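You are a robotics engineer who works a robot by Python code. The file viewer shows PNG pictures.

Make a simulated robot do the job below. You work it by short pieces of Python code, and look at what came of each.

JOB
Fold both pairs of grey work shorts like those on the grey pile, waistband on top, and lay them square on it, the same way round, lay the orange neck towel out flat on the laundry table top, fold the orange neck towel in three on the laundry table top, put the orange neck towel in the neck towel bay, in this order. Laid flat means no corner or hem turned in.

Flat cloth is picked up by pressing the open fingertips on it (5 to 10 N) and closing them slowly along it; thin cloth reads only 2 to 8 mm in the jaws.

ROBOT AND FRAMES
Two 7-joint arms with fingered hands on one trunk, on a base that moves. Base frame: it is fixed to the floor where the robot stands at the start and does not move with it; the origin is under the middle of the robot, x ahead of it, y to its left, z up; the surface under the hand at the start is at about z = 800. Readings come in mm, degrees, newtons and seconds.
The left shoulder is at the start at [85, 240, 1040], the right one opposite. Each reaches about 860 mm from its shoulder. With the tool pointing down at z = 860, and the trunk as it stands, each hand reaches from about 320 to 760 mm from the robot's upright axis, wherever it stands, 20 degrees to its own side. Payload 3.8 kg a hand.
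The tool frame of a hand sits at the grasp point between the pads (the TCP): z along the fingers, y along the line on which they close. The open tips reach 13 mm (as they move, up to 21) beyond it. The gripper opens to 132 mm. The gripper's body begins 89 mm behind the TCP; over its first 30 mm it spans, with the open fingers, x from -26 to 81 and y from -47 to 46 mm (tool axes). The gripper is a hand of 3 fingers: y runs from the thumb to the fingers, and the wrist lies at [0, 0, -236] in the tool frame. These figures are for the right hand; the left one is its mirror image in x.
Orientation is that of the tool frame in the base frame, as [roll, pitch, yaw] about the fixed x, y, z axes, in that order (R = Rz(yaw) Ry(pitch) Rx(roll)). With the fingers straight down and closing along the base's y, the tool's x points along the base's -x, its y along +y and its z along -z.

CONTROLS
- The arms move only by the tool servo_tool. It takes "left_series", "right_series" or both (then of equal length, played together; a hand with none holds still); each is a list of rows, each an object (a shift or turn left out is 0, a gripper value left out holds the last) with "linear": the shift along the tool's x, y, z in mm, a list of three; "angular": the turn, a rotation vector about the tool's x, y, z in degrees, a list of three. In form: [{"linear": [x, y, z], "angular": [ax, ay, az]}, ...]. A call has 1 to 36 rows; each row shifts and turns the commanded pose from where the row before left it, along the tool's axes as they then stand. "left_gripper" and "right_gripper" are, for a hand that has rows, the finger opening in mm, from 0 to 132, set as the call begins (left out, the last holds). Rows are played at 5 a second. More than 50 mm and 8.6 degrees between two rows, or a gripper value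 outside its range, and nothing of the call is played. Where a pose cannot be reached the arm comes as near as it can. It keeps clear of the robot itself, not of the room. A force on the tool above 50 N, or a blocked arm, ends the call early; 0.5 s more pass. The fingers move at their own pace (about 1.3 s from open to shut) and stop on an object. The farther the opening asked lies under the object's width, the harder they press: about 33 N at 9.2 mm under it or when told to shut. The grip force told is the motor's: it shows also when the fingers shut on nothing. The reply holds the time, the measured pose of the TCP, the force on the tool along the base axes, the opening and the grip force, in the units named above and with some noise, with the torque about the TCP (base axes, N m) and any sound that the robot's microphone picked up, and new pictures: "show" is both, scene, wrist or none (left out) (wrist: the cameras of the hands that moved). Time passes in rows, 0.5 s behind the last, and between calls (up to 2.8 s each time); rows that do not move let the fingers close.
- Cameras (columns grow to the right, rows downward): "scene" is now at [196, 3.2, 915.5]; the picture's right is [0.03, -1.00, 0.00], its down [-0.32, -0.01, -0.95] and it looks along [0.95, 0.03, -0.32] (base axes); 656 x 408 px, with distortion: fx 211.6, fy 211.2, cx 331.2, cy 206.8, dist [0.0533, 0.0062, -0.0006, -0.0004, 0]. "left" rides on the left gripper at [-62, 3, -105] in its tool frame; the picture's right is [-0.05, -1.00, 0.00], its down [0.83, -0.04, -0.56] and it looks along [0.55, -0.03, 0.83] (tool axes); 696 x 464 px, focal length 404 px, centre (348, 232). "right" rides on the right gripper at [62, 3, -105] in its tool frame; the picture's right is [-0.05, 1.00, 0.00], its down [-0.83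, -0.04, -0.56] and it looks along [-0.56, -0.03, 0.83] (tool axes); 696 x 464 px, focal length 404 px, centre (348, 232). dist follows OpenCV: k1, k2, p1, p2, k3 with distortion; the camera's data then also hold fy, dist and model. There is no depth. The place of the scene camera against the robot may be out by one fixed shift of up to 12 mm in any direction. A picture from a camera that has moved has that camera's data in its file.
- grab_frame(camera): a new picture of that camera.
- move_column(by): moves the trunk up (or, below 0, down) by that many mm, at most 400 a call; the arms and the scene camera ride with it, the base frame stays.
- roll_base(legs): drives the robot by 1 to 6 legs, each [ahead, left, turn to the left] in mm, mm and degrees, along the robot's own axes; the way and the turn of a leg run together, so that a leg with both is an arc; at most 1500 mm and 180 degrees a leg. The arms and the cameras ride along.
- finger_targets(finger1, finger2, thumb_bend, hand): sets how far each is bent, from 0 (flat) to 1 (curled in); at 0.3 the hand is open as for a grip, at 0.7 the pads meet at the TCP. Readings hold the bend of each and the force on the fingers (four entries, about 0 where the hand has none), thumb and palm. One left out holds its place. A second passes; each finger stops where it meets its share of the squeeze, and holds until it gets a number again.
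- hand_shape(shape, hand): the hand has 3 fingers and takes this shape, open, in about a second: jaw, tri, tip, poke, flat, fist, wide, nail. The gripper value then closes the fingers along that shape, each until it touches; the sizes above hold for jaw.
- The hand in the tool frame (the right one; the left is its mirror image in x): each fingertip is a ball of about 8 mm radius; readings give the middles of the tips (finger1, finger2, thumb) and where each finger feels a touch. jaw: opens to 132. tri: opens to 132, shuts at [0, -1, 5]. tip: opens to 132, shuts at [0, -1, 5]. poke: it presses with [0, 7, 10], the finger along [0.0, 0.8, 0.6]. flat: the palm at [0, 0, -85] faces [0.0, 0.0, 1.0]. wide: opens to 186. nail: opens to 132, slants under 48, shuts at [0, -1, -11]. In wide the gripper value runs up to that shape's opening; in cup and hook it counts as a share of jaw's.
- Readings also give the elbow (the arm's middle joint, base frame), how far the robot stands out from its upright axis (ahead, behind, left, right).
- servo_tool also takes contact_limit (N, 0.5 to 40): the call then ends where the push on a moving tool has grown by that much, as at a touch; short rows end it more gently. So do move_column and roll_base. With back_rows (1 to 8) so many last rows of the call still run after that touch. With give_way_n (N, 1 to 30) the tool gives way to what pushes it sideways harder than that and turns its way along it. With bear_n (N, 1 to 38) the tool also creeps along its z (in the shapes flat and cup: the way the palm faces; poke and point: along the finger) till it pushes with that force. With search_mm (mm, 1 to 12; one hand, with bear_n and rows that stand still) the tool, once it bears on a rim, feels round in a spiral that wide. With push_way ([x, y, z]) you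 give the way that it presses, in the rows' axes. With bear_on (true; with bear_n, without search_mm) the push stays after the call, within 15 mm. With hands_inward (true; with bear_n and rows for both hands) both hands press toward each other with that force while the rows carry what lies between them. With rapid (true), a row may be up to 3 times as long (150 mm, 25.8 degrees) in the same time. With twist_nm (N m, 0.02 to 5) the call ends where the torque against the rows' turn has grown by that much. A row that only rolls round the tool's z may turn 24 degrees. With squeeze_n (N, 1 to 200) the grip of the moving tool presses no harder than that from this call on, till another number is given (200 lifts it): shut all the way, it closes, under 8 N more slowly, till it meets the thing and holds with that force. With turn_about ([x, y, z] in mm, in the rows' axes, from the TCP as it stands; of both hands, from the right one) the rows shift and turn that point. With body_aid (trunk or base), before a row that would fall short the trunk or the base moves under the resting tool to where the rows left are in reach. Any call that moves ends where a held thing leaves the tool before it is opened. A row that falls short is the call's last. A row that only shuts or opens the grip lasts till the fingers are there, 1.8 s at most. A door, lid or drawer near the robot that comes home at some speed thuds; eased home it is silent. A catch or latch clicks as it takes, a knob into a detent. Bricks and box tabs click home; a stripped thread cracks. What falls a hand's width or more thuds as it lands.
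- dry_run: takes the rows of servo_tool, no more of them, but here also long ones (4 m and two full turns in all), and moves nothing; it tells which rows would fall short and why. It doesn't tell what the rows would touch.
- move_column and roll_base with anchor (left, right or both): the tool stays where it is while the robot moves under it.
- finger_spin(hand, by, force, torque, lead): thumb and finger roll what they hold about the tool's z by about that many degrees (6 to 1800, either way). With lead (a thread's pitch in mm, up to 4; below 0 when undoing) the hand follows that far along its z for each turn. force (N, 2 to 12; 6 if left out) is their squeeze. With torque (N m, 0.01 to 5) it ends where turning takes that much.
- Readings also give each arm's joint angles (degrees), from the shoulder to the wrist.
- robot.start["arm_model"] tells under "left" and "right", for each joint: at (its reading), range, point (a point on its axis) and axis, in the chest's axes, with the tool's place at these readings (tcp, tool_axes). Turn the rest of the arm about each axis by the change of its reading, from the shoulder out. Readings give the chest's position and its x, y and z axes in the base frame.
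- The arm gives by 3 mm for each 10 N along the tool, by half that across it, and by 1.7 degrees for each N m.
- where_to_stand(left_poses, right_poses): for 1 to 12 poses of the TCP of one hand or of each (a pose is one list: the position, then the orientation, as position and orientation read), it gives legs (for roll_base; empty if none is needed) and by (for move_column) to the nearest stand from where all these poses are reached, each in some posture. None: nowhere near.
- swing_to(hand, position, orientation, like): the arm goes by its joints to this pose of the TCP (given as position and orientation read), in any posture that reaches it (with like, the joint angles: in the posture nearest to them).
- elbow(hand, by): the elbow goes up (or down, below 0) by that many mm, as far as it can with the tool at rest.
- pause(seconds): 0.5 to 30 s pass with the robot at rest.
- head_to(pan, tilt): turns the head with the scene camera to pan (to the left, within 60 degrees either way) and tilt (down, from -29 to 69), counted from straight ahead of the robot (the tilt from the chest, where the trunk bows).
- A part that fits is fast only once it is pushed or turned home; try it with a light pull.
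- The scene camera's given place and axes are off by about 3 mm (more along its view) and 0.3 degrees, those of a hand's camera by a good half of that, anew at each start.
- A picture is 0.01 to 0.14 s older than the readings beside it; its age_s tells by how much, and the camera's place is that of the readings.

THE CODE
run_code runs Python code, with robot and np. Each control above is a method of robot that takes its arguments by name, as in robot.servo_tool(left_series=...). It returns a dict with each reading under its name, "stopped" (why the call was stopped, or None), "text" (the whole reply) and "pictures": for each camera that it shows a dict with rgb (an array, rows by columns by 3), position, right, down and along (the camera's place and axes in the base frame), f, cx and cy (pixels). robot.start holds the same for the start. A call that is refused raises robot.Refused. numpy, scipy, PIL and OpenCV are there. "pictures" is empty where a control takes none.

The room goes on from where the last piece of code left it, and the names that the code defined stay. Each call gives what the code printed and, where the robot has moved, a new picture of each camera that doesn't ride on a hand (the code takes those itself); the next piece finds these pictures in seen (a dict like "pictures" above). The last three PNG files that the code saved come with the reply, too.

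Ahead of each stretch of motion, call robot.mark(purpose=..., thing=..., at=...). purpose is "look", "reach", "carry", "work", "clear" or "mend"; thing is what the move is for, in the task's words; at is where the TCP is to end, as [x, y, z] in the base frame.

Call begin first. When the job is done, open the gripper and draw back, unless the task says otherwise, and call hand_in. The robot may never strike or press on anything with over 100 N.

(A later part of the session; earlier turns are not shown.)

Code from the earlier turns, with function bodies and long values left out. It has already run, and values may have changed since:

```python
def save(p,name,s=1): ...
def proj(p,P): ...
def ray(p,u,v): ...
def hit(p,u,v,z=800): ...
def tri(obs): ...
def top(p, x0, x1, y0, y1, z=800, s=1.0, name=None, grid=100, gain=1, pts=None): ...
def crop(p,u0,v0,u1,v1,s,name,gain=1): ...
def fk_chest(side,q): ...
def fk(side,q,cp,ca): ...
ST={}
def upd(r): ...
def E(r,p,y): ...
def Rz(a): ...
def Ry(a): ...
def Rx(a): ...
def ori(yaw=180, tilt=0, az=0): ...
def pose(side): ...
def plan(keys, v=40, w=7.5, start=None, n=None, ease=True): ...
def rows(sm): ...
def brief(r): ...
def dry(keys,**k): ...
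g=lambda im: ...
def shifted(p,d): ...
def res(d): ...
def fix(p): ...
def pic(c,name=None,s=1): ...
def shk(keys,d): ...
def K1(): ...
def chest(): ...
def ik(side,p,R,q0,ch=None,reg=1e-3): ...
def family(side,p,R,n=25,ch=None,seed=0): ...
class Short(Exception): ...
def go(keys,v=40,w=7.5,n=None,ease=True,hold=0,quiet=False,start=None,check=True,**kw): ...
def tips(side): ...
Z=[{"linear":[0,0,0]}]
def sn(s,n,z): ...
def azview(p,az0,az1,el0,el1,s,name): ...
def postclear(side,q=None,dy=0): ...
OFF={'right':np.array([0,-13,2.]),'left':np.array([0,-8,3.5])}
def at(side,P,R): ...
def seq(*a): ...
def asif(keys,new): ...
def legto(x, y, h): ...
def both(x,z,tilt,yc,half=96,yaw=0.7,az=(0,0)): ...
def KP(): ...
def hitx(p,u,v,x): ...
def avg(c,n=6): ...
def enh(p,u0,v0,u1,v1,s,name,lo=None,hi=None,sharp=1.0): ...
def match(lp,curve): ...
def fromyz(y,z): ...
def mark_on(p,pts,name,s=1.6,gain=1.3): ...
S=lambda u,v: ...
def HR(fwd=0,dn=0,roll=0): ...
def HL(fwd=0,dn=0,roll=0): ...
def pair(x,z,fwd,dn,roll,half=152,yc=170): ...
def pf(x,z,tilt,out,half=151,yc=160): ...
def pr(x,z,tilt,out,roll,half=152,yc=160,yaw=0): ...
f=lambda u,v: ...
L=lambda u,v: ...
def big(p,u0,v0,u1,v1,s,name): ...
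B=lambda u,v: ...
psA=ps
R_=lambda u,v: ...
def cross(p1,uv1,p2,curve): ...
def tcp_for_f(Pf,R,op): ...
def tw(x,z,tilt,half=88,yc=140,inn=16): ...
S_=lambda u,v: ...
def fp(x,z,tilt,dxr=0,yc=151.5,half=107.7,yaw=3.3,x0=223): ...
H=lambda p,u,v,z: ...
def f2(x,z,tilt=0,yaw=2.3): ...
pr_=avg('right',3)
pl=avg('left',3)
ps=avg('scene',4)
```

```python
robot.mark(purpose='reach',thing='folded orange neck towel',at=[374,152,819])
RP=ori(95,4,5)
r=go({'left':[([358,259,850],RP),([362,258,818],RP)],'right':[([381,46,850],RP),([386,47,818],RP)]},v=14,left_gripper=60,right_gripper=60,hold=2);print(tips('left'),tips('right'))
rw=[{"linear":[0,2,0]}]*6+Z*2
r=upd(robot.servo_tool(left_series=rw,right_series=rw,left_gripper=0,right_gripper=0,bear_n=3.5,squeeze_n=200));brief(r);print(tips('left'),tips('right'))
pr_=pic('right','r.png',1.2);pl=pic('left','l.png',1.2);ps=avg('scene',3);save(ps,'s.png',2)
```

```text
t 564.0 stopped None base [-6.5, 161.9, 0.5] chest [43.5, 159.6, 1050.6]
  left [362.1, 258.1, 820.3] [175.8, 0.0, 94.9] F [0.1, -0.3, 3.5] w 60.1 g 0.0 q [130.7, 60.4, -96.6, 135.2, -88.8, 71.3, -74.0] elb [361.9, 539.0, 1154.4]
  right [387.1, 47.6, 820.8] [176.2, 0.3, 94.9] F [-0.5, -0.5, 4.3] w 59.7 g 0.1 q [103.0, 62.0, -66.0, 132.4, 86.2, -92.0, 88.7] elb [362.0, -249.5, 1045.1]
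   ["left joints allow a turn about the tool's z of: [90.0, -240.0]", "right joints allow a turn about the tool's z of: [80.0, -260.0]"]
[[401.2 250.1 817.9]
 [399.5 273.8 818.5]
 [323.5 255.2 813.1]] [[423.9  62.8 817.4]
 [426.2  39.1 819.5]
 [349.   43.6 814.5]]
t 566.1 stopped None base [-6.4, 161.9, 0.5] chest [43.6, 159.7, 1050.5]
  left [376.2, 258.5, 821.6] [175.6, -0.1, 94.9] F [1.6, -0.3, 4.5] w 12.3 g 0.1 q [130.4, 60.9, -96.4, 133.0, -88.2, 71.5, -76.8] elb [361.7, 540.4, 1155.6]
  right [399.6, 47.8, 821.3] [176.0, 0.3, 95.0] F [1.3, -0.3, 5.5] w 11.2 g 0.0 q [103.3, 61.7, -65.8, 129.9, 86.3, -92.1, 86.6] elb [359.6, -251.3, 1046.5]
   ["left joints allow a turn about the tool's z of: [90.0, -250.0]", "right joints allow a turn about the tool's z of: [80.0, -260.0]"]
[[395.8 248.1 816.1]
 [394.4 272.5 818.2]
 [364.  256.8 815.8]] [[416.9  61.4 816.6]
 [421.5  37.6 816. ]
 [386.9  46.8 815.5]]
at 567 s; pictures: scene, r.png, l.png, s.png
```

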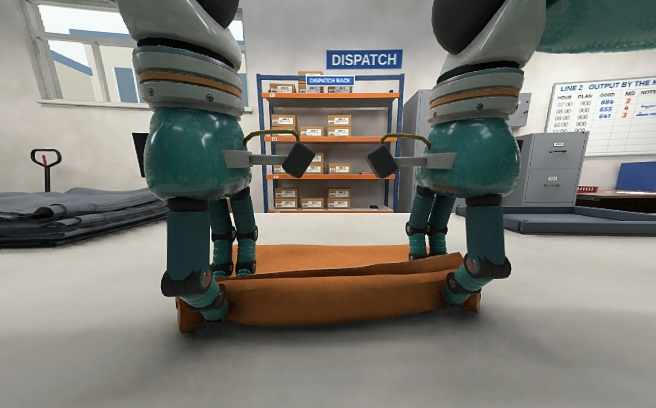

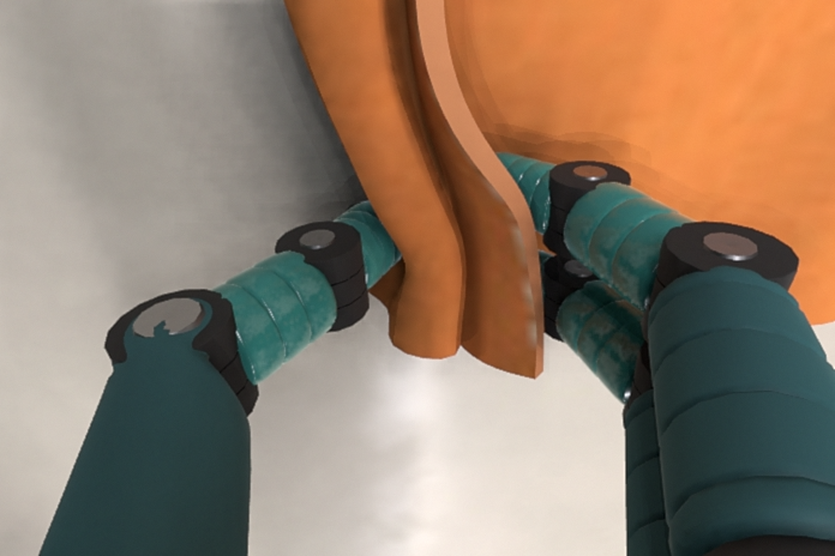

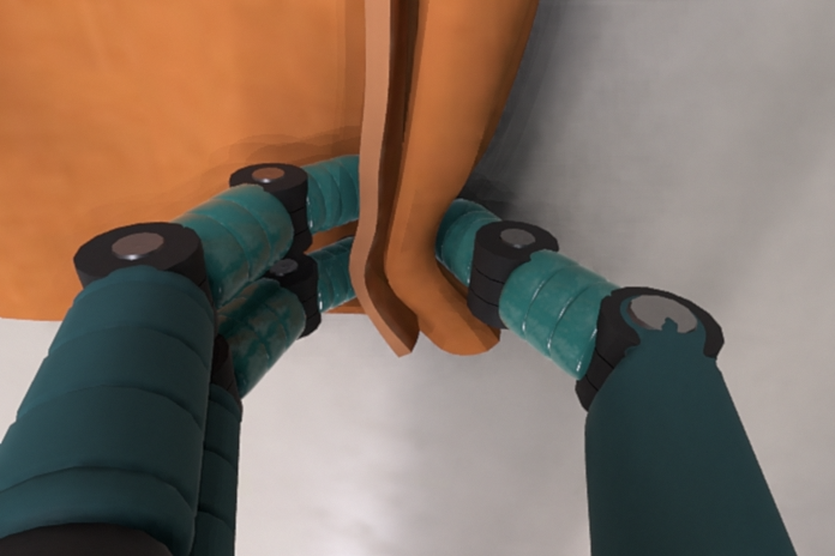

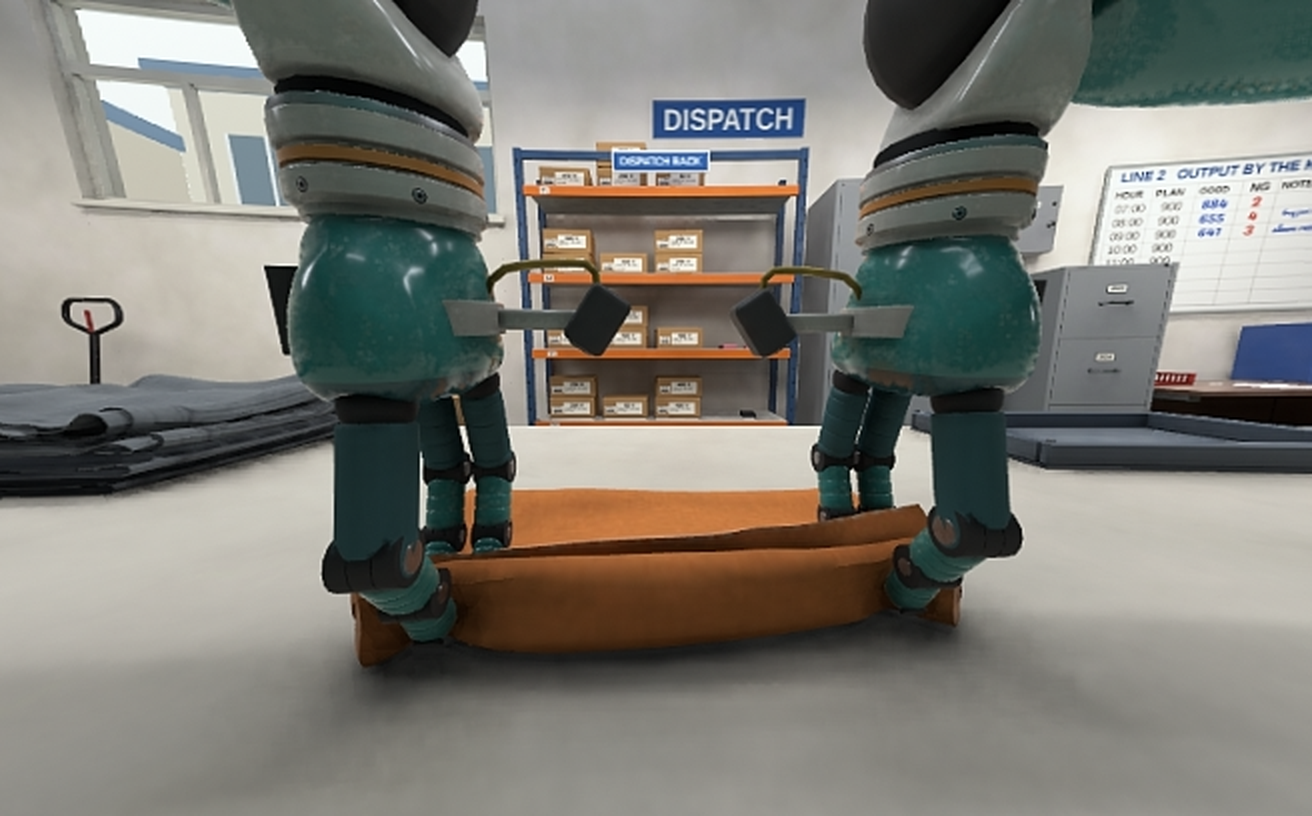

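```python
a=pose('left');b=pose('right')
r=go({'left':[(a[0]+[2,0,2.5],a[1])],'right':[(b[0]+[2,0,2.5],b[1])]},n=1,hold=3,ease=False,left_gripper=0,right_gripper=0);print(tips('left'),tips('right'))
for s in ('left','right'):
    t=np.array(ST[s+'_fingertips']);OFF[s]=((t[0]+t[1])/2+t[2])/2-[0,0,1.5]
PLp=pose('left')[0]+pose('left')[1].apply(OFF['left']);PRp=pose('right')[0]+pose('right')[1].apply(OFF['right'])
c=(PLp+PRp)/2;d=PLp-PRp;yw=np.degrees(np.arctan2(-d[0],d[1]));hf=np.linalg.norm(d)/2;print(OFF,c,yw,hf)
def tb(x,z,tilt,yc,yaw=0,az=(0,0),half=None):
    h=half or hf;cc=np.array([x,yc]);n=np.array([-np.sin(np.radians(yaw)),np.cos(np.radians(yaw))])
    return {'left':at('left',list(cc+h*n)+[z],ori(90+yaw,tilt,yaw+az[0])),'right':at('right',list(cc-h*n)+[z],ori(90+yaw,tilt,yaw+az[1]))}
robot.mark(purpose='carry',thing='folded orange neck towel',at=[730,-427,850])
r=go(seq(tb(c[0]+15,860,8,c[1],yw),tb(c[0]+90,940,22,c[1],yw),tb(c[0]+190,1020,35,c[1]-15,yw)),v=22,hold=1)
pr_=pic('right','r.png',1.2);pl=pic('left','l.png',1.2);ps=avg('scene',3);save(ps,'s.png',2)
```

```text
t 567.8 stopped None base [-6.5, 161.9, 0.5] chest [43.7, 159.6, 1050.5]
  left [377.0, 259.6, 824.0] [175.9, 0.0, 94.9] F [0.1, -1.8, 2.4] w 4.7 g 32.6 q [130.5, 61.1, -96.3, 132.7, -87.6, 71.6, -77.4] elb [363.3, 543.0, 1154.0]
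  right [400.6, 46.4, 821.2] [176.0, 0.3, 95.0] F [-0.9, 0.9, 2.0] w 8.3 g 33.2 q [103.4, 61.8, -65.7, 129.5, 86.6, -92.1, 86.2] elb [359.6, -251.3, 1046.5]
   ["left joints allow a turn about the tool's z of: [90.0, -250.0]", "right joints allow a turn about the tool's z of: [80.0, -250.0]"]
[[391.8 248.1 820.1]
 [390.2 272.8 820.1]
 [369.8 259.3 819. ]] [[413.1  58.9 817.3]
 [416.1  35.8 816.7]
 [391.5  45.5 818.2]]
{'right': array([-0.175,  2.2  ,  2.3  ]), 'left': array([-0.025,  3.1  ,  3.2  ])} [391.63660249 153.1392544  820.04492207] 6.057914241048986 107.32331087451833
t 571.2 stopped None base [-6.4, 161.9, 0.5] chest [44.0, 159.6, 1050.1]
  left [564.9, 244.6, 1019.8] [145.0, 0.1, 96.3] F [-0.4, -1.4, 0.2] w 5.1 g 33.4 q [146.4, 59.0, -91.2, 109.0, -95.7, 82.0, -92.3] elb [338.7, 516.2, 1225.7]
  right [590.3, 33.3, 1020.3] [145.3, -0.5, 95.9] F [-0.2, 1.1, -0.5] w 7.8 g 32.9 q [118.4, 65.4, -57.3, 109.2, 75.1, -91.7, 63.9] elb [354.9, -249.7, 1121.4]
   ["left joints allow a turn about the tool's z of: [80.0, -260.0]", "right joints allow a turn about the tool's z of: [110.0, -230.0]"]
at 572 s; pictures: scene, r.png, l.png, s.png
```

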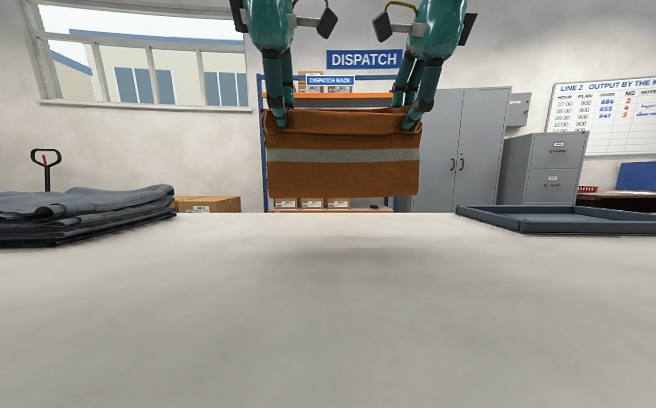

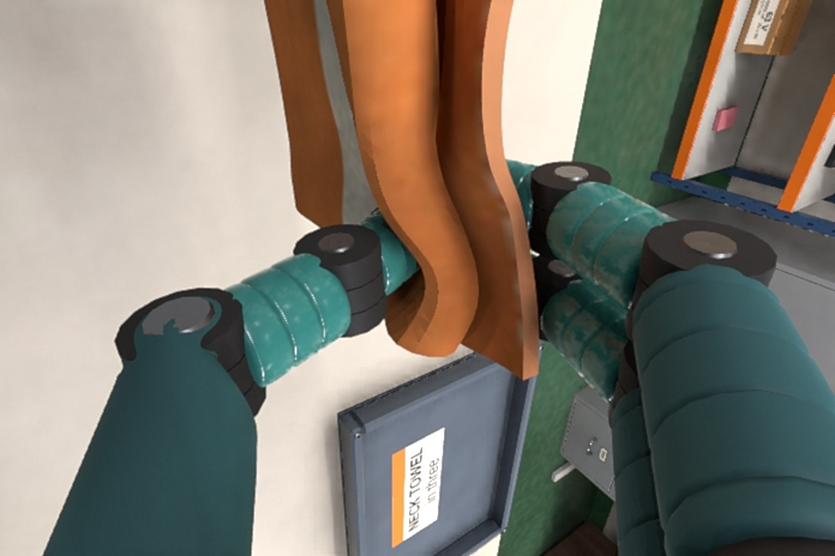

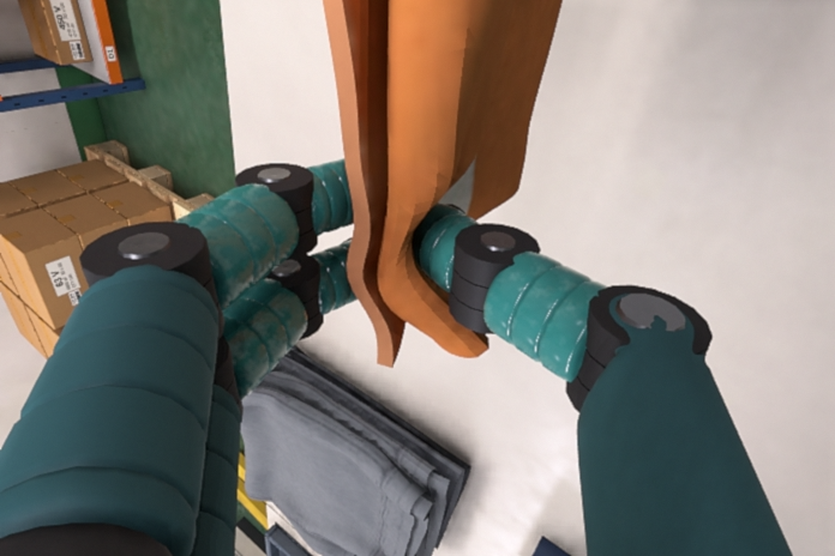

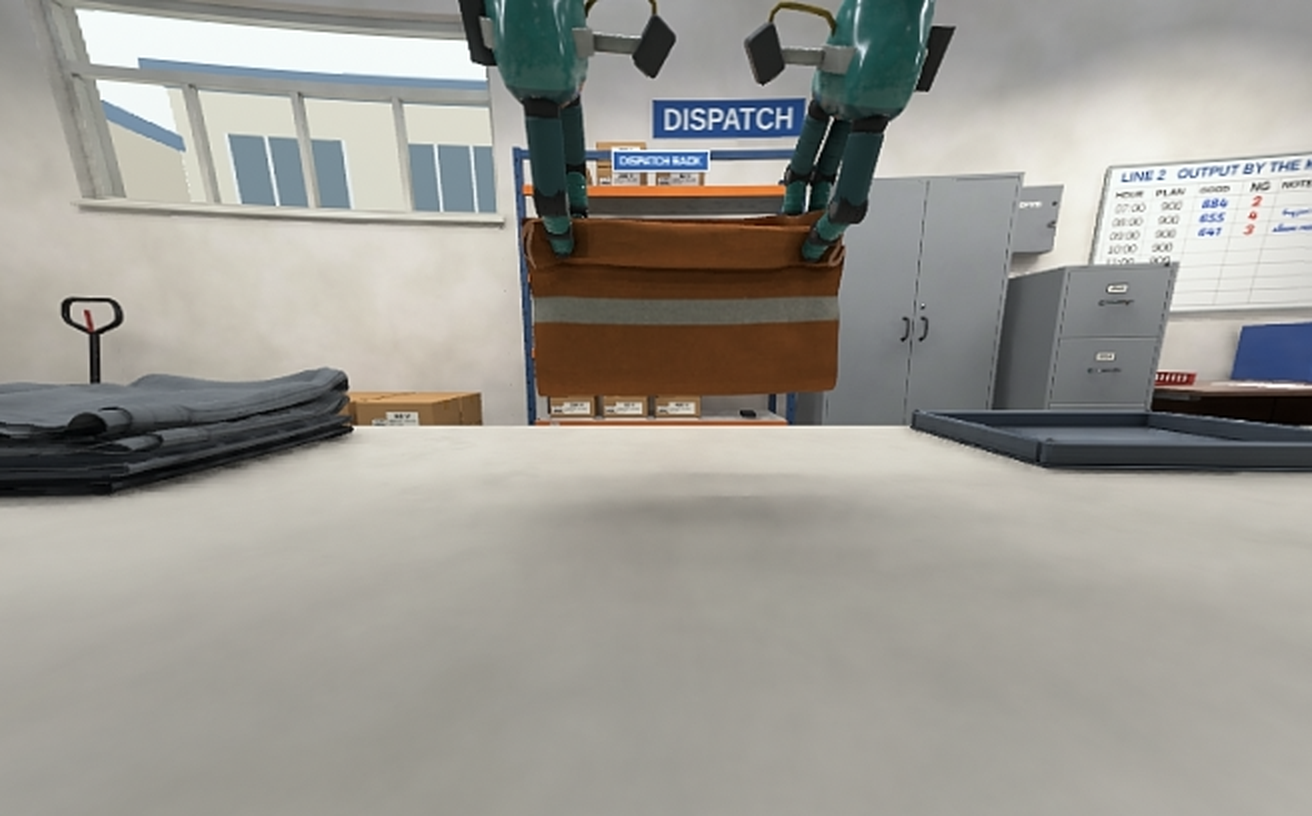

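```python
print(hitx(ps,690/2,392/2,592),hitx(ps,690/2,268/2,565))
print('bay NL',tri([(pr_,339/1.2,413/1.2),(ps,1040/2,446/2)]))
print([hit(pr_,u/1.2,v/1.2,830).round() for u,v in [(339,413),(347,552),(505,530),(530,400),(465,355)]])
print('from earlier',[hit(psA,0,0,830)] and [hit(seen['scene'],u,v,830).round() for u,v in [(456,206),(520,223)]])
NB=(5,-222,-8)
KB=[tb(868,985,55,-427,0,az=(-22,0)),tb(866,950,52,-427,0,az=(-22,0)),tb(830,912,45,-427,0,az=(-25,0)),tb(780,865,32,-427,0,az=(-35,0)),tb(734,828,22,-427,0,az=(-45,0))]
kk=asif(seq(*KB),NB)
dry({s:kk[s][:1] for s in kk});dry(kk)
for i in range(5):
    for s in('left','right'):
        p_,R_=kk[s][i];res=ik(s,p_,R_,ST[s+'_joint angles']);print(i,s,res if i==0 else '')
```

```text
[592.         139.10461512 891.3342036 ] [565.         141.83340819 997.75514391]
bay NL (array([ 651.27079971, -229.00980197,  826.76340485]), [array([-0.4,  2.8]), array([-1.7,  0.6])])
[array([ 651., -222.,  830.]), array([ 648., -423.,  830.]), array([ 907., -609.,  830.]), array([ 906., -342.,  830.]), array([ 789., -220.,  830.])]
from earlier [array([ 965., -286.,  830.]), array([ 680., -262.,  830.])]
10 rows; every row is in reach
left fingertips at the last pose, as now bent (base frame): [[870.0, 182.0, 994.0], [871.0, 205.0, 987.0], [856.0, 189.0, 977.0]]
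right fingertips at the last pose, as now bent (base frame): [[902.0, -7.0, 995.0], [906.0, -30.0, 996.0], [888.0, -21.0, 980.0]]
16 rows; every row is in reach
left fingertips at the last pose, as now bent (base frame): [[741.0, 162.0, 830.0], [739.0, 185.0, 824.0], [720.0, 171.0, 825.0]]
right fingertips at the last pose, as now bent (base frame): [[773.0, -27.0, 831.0], [777.0, -51.0, 832.0], [753.0, -42.0, 827.0]]
0 left (array([ 127.51225236,   31.47577361,  -90.21825331,   40.20227569,
       -101.00540564,   40.18736545, -123.26485925]), np.float64(8.65761369330674e-05))
0 right (array([120.79153202,  40.92485531, -77.91883073,  34.13038584,
        80.24486214, -41.10422303,  17.88915677]), np.float64(0.001921028503544526))
1 left 
1 right 
2 left 
2 right 
3 left 
3 right 
4 left 
4 right
at 572 s; pictures: scene
```

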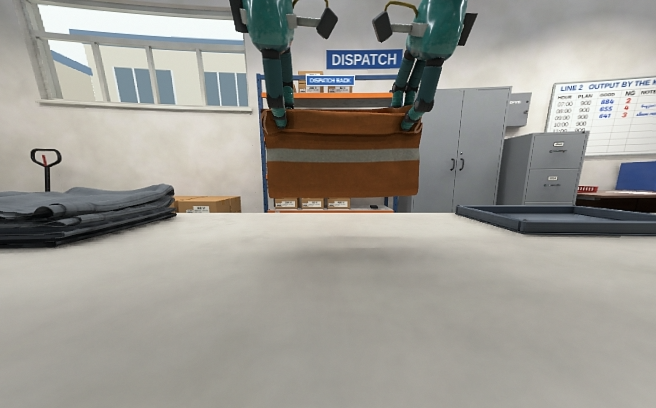

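```python
def clr(q,new):
    _,_,pts=fk('right',q,*chest());x1,y1,h1=ST['robot x, y, heading']
    pts=Rz(new[2]-h1).apply(pts-[x1,y1,0])+[new[0],new[1],0]
    P=np.concatenate([np.linspace(pts[i],pts[i+1],12) for i in range(6)])
    return np.min(np.linalg.norm(P[:,:2]-np.clip(P[:,:2],(105,-685),(140,-596)),axis=1)).round(),pts[[1,3]].round()
NB=(0,-200,-8)
KB=[tb(862,985,55,-420,0,az=(-22,0)),tb(730,828,22,-420,0,az=(-45,0))]
kk=asif(seq(*KB),NB)
q=ST['right_joint angles']
for i in range(2):
    q=ik('right',*kk['right'][i],q)[0];print(clr(q,NB))
dry(kk)
r=go({s:kk[s][:1] for s in kk},v=30)
print(clr(ST['right_joint angles'],NB))
```

```text
(np.float64(108.0), array([[  63., -448., 1058.],
       [ 368., -549., 1095.]]))
(np.float64(88.0), array([[  63., -448., 1056.],
       [ 349., -598., 1076.]]))
16 rows; left hand would fall short: row 11 (row 11: the arm is stretched; short by 25.0 mm and 7.0 degrees; another posture of the arm reaches the last pose; with body_aid the robot looks for a place from which the rows are in reach)
right hand would fall short: row 11, 13, 14, 15, 16 (row 11: the arm is stretched; short by 18.0 mm and 5.0 degrees; another posture of the arm reaches the last pose; with body_aid the robot looks for a place from which the rows are in reach)
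left fingertips at the last pose, as now bent (base frame): [[745.0, 148.0, 830.0], [742.0, 171.0, 824.0], [723.0, 156.0, 825.0]]
right fingertips at the last pose, as now bent (base frame): [[776.0, -42.0, 831.0], [780.0, -65.0, 832.0], [756.0, -57.0, 827.0]]
t 575.3 stopped None base [-6.5, 161.9, 0.5] chest [43.7, 159.6, 1050.7]
  left [857.2, 174.6, 983.0] [127.3, 17.6, 89.5] F [1.0, -2.2, -0.9] w 5.6 g 33.1 q [126.7, 27.3, -86.4, 34.9, -102.7, 41.6, -125.8] elb [408.8, 363.5, 1104.1]
  right [893.0, -35.2, 987.6] [125.1, 0.3, 98.7] F [-0.5, 2.0, -0.7] w 7.7 g 32.8 q [116.3, 38.7, -57.4, 30.1, 67.2, -46.0, 10.0] elb [412.4, -121.3, 1078.1]
   ["left joints allow a turn about the tool's z of: [40.0, -300.0]", "right joints allow a turn about the tool's z of: [160.0, -180.0]"]
(np.float64(112.0), array([[  62., -448., 1057.],
       [ 372., -540., 1077.]]))
at 575 s; pictures: scene
```

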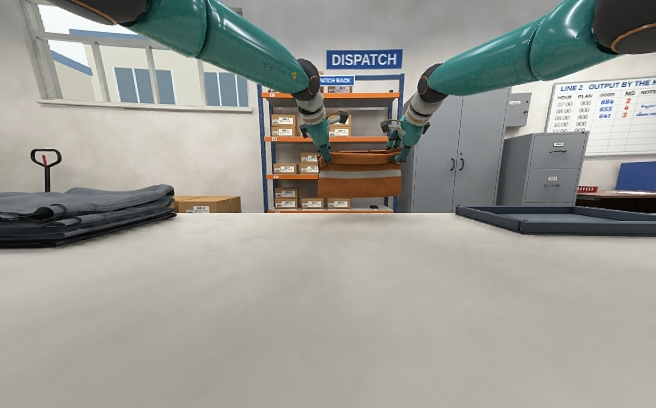

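```python
r=upd(robot.roll_base(legs=[[33,-362,-8.5]]));brief(r);print(postclear('right'))
pr_=pic('right','r.png',1.2);pl=pic('left','l.png',1.2);ps=avg('scene',5);big(ps,290,120,510,270,6,'a.png')
```

```text
t 580.0 stopped None base [8.0, -197.4, -8.2] chest [51.5, -204.5, 1049.5]
  left [857.7, -309.4, 981.8] [127.3, 17.7, 81.1] F [0.3, -2.1, -0.6] w 5.7 g 33.2 q [126.7, 27.3, -86.5, 35.0, -102.8, 41.6, -125.5] elb [439.9, -59.7, 1106.3]
  right [862.2, -524.7, 986.5] [125.1, 0.5, 90.4] F [-0.5, 1.8, -0.5] w 7.6 g 33.3 q [116.3, 38.8, -57.5, 30.3, 67.1, -46.0, 10.1] elb [374.5, -535.9, 1075.9]
117.67093748676322
at 581 s; pictures: scene, r.png, l.png, a.png
```

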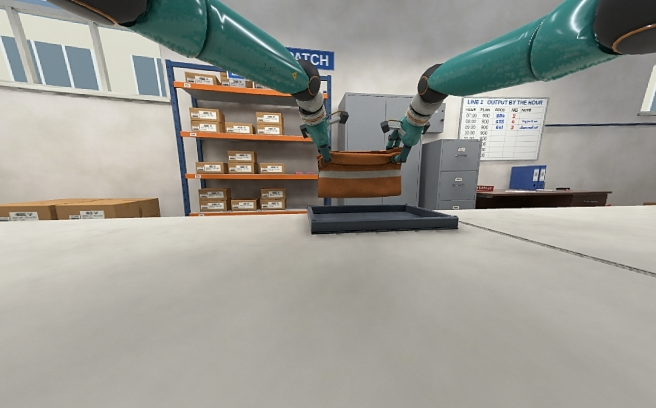

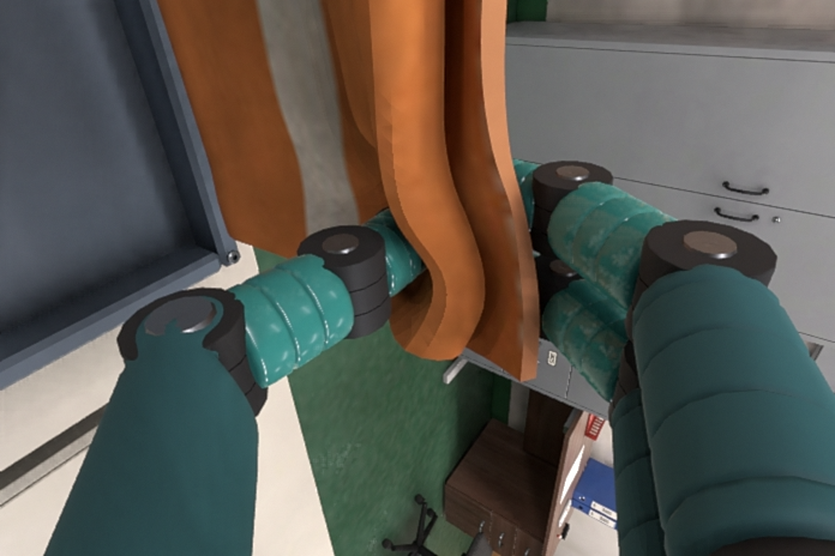

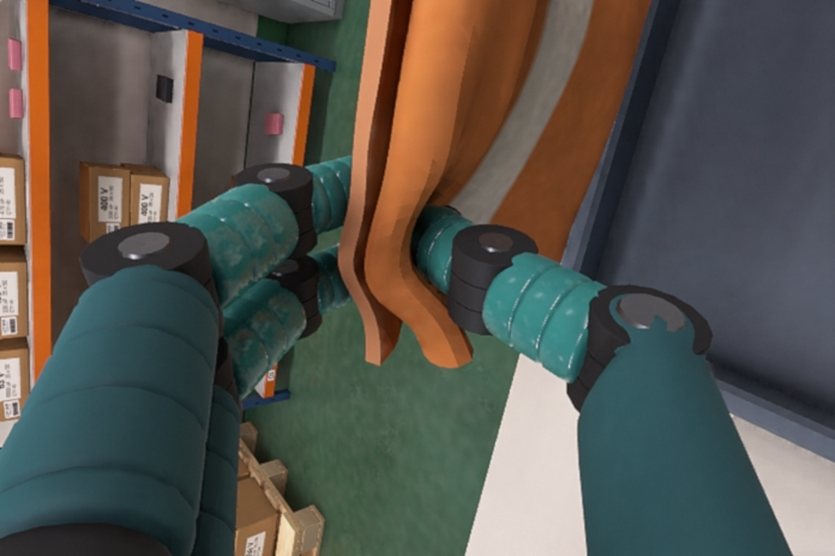

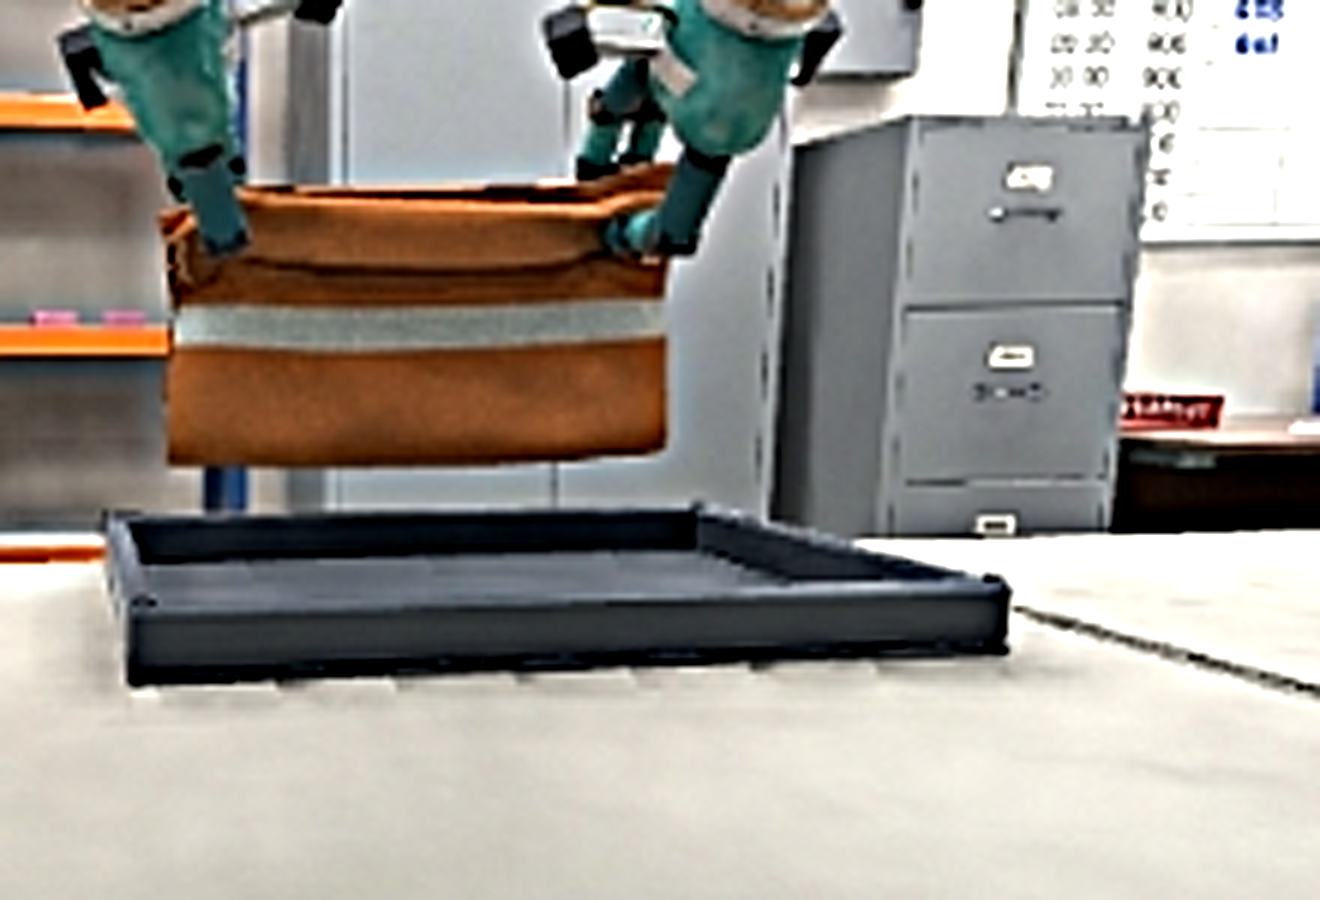

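```python
print(OFF, hf)
ps=pic('scene','s.png',2); pl=pic('left','l.png',1.2); pr_=pic('right','r.png',1.2)
```

```text
{'right': array([-0.175,  2.2  ,  2.3  ]), 'left': array([-0.025,  3.1  ,  3.2  ])} 107.32331087451833
at 581 s; pictures: s.png, l.png, r.png
```

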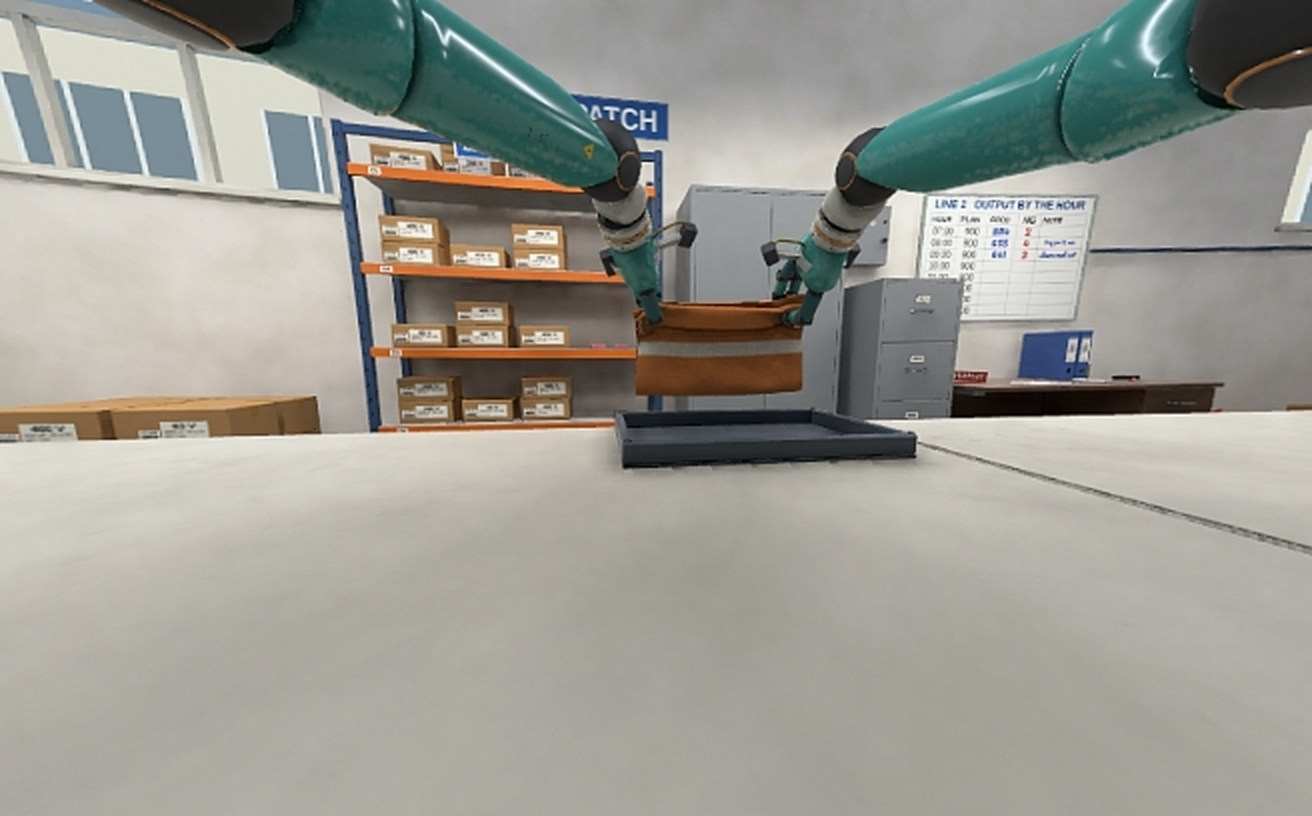

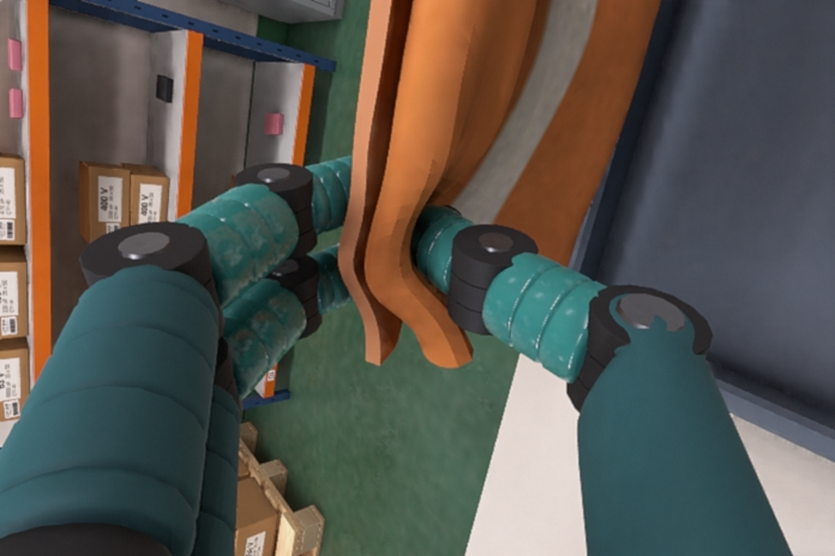

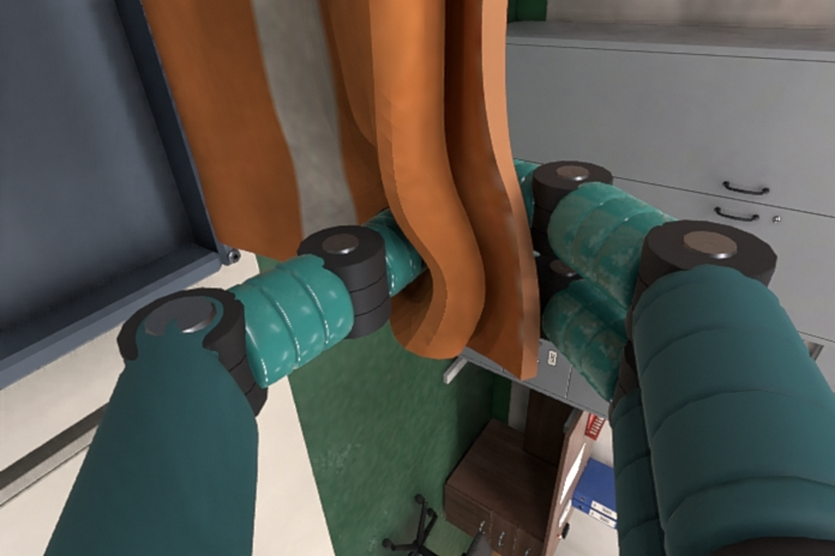

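```python
big(ps,290,130,480,250,7,'sb.png')
big(pr_,80,0,330,280,3.5,'rb.png')
big(pl,380,0,640,330,3,'lb.png')
```

```text
at 581 s; pictures: sb.png, rb.png, lb.png
```

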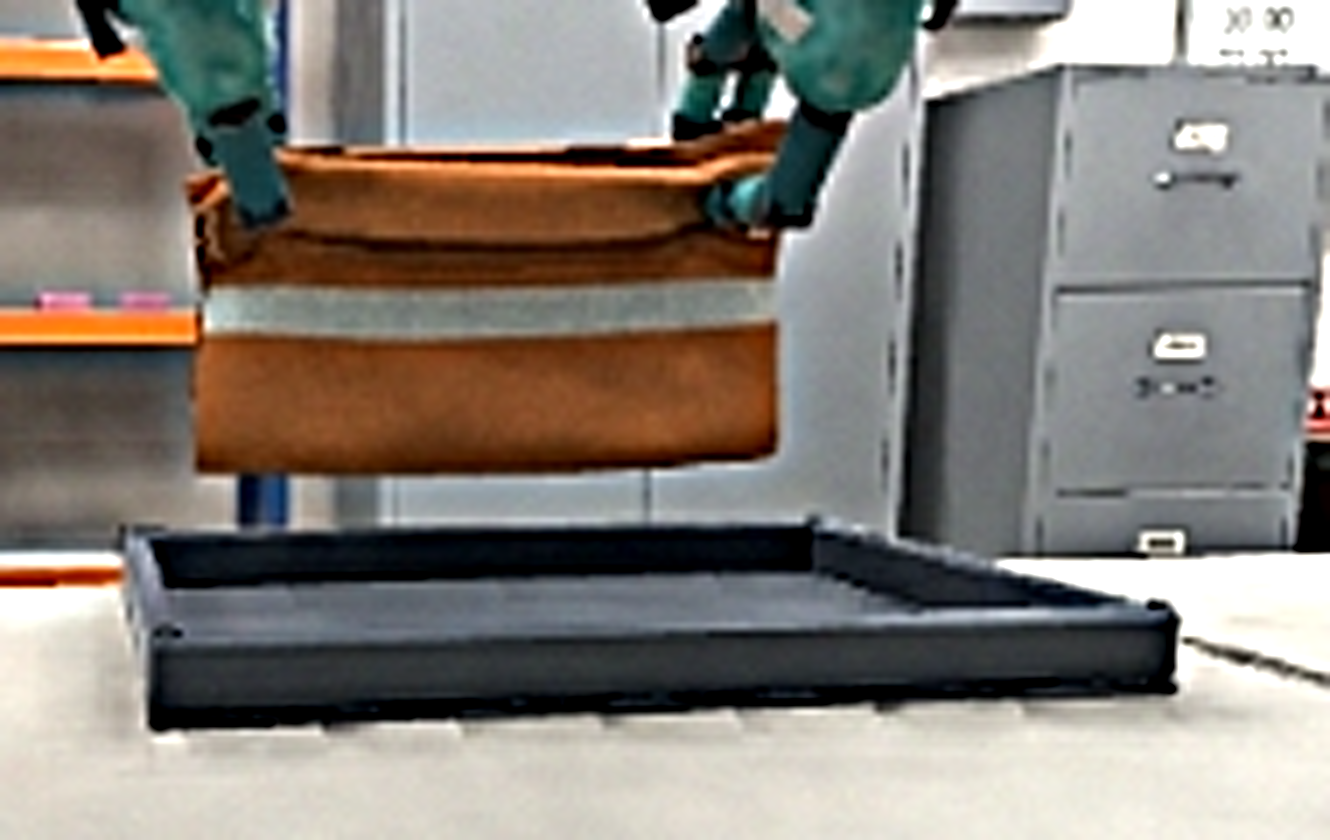

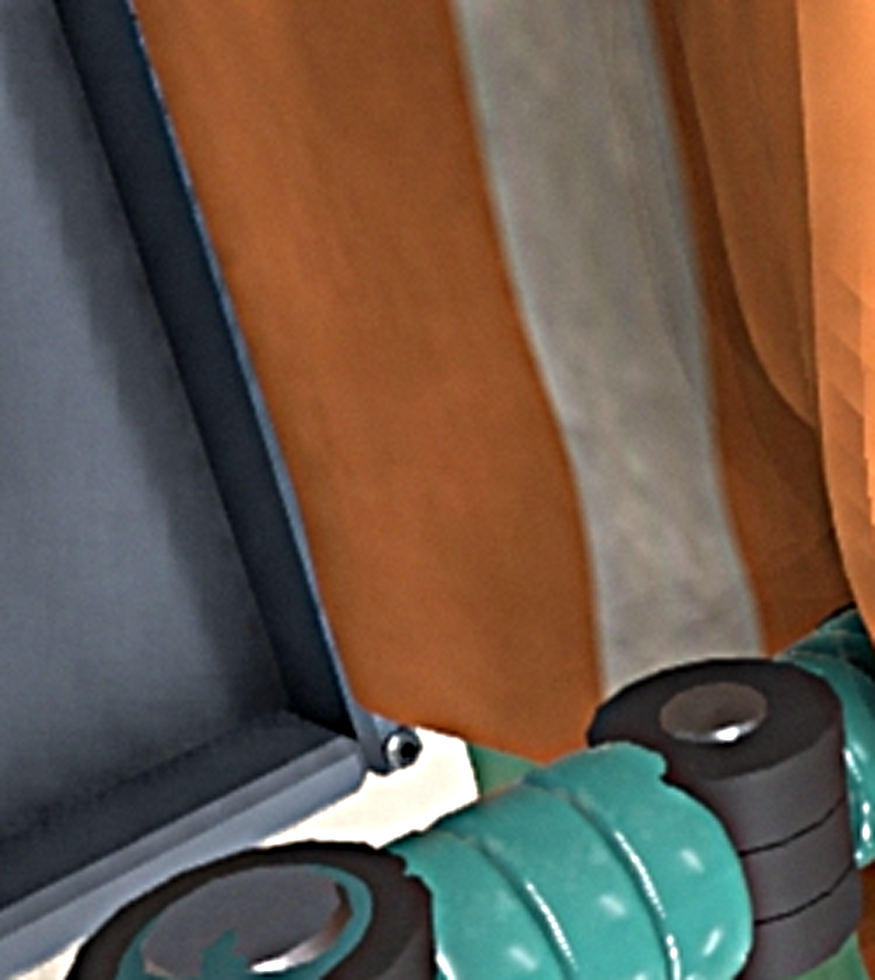

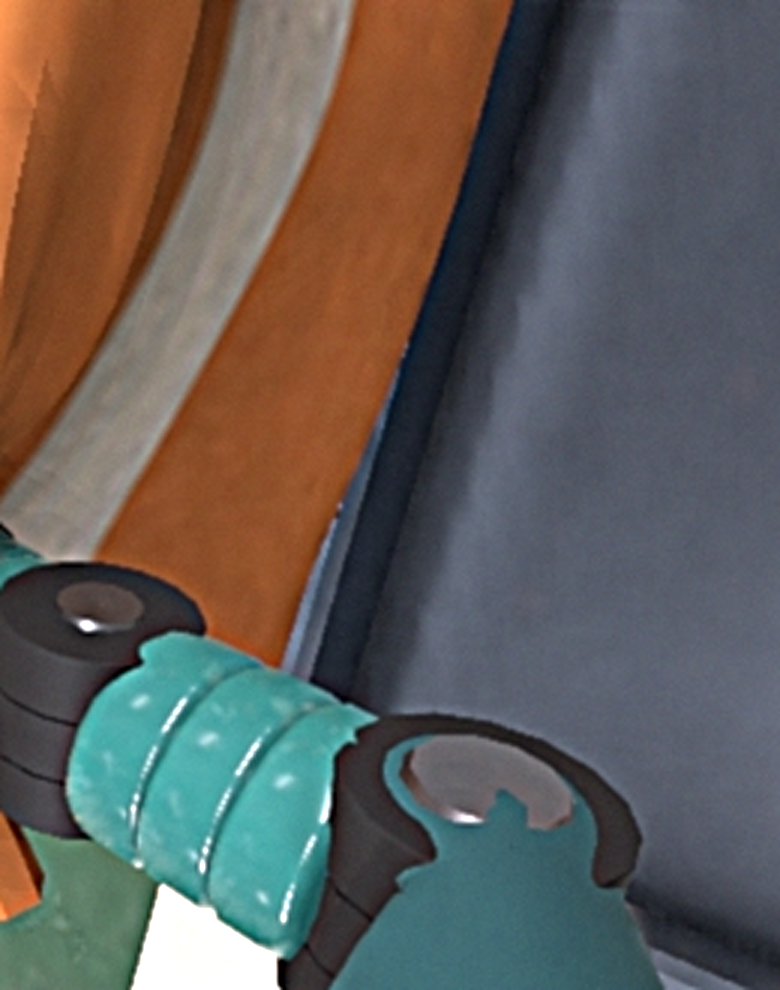

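```python
S=lambda u,v:(ps,290+u/7,130+v/7)
Rr=lambda u,v:(pr_,80+u/3.5,v/3.5)
Ll=lambda u,v:(pl,380+u/3,v/3)
print('bottom right corner',tri([S(776,452),Rr(358,708)]))
print('screw far right',tri([S(815,516),Rr(402,748)]))
print('inner floor corner far right',tri([S(813,570),Rr(290,712)]))
for u,v in ((55,0),(160,330),(290,712)): print('floor edge R',hit(*Rr(u,v),808).round())
for u,v in ((130,20),(230,340),(352,735)): print('rim inner R',hit(*Rr(u,v),828).round())
for u,v in ((560,0),(450,320),(355,700)): print('floor edge L',hit(*Ll(u,v),808).round())
for u,v in ((400,380),(315,670)): print('rim inner L',hit(*Ll(u,v),828).round())
for u,v in ((135,10),(240,330),(358,708)): print('towel bottom R',hit(*Rr(u,v),858).round())
for u,v in ((512,0),(420,310),(280,665)): print('towel bottom L',hit(*Ll(u,v),858).round())
for u,v in ((196,470),(490,472),(776,452)): print('scene',hitx(*S(u,v),870).round())
print(pr_['position'],pl['position'],ps['position'])
print(tips('left'),tips('right'))
```

```text
bottom right corner (array([ 878.18901819, -563.34939386,  868.55975582]), [array([ 0.6, -0.1]), array([-0.1, -3.5])])
screw far right (array([ 903.11396525, -596.23566315,  833.23589453]), [array([ 0., -0.]), array([-0. , -0.2])])
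inner floor corner far right (array([ 898.1070265 , -593.96590113,  806.375321  ]), [array([ 0., -0.]), array([-0. , -0.2])])
floor edge R [ 898. -475.  808.]
floor edge R [ 897. -521.  808.]
floor edge R [ 897. -593.  808.]
rim inner R [ 897. -477.  828.]
rim inner R [ 897. -521.  828.]
rim inner R [ 897. -592.  828.]
floor edge L [ 896. -427.  808.]
floor edge L [ 899. -366.  808.]
floor edge L [ 894. -284.  808.]
rim inner L [ 895. -351.  828.]
rim inner L [ 895. -291.  828.]
towel bottom R [ 882. -474.  858.]
towel bottom R [ 883. -512.  858.]
towel bottom R [ 883. -571.  858.]
towel bottom L [ 880. -410.  858.]
towel bottom L [ 880. -361.  858.]
towel bottom L [ 886. -296.  858.]
scene [ 870. -280.  864.]
scene [ 870. -417.  861.]
scene [ 870. -557.  869.]
[ 778.5 -464.2 1049.9] [ 771.2 -336.5 1064. ] [ 201.11416659 -224.95040336  926.98433166]
[[ 870.5 -320.6  993.2]
 [ 873.4 -297.7  986.7]
 [ 856.3 -311.   976.7]] [[ 875.3 -511.9  995.1]
 [ 876.4 -536.   996. ]
 [ 859.7 -524.1  981.8]]
at 581 s; pictures: none, as the robot has not moved
```

```python
yc=-419
keys=seq(tb(852,972,55,yc,az=(-22,0)),tb(850,938,53,yc,az=(-22,-3)),tb(826,905,45,yc,az=(-27,-15)),tb(778,868,33,yc,az=(-35,-30)),tb(750,853,27,yc,az=(-42,-40)))
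dry(keys,v=14,w=4)
```

```text
16 rows; every row is in reach
left fingertips at the last pose, as now bent (base frame): [[762.0, -324.0, 859.0], [763.0, -301.0, 852.0], [743.0, -313.0, 852.0]]
right fingertips at the last pose, as now bent (base frame): [[763.0, -514.0, 851.0], [763.0, -537.0, 858.0], [742.0, -525.0, 852.0]]
at 581 s; pictures: scene
```

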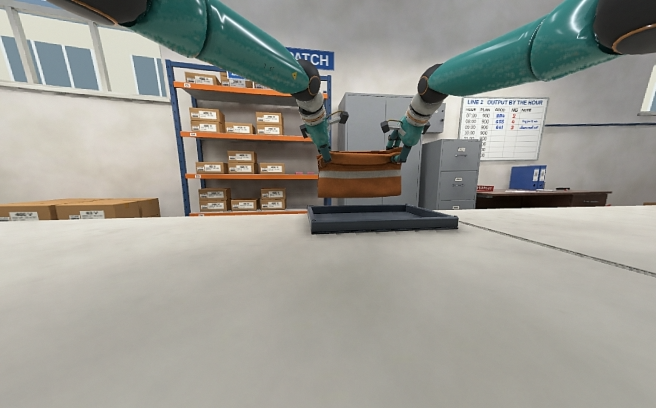

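```python
robot.mark(purpose='carry',thing='orange neck towel',at=[750,-419,853])
r=go(keys,v=12,w=4)
ps=pic('scene'); big(ps,270,130,500,270,6,'sb.png'); pl=pic('left','l.png',1.2); pr_=pic('right','r.png',1.2)
print(postclear('right'))
```

```text
t 584.8 stopped None base [7.9, -197.7, -8.2] chest [49.5, -204.1, 1051.2]
  left [744.9, -312.7, 854.8] [158.9, 17.7, 86.8] F [0.1, -1.1, -1.0] w 5.8 g 32.7 q [120.1, 30.2, -81.9, 45.8, -87.3, 60.6, -129.1] elb [450.8, -34.4, 1073.5]
  right [746.7, -524.8, 854.4] [158.3, 16.8, 86.6] F [-0.5, 1.8, 0.8] w 7.7 g 33.1 q [112.6, 37.4, -66.3, 42.1, 59.9, -80.0, 22.2] elb [374.7, -531.9, 1048.7]
   ["left joints allow a turn about the tool's z of: [40.0, -300.0]", "right joints allow a turn about the tool's z of: [150.0, -190.0]"]
117.97467281103411
at 585 s; pictures: scene, sb.png, l.png, r.png
```

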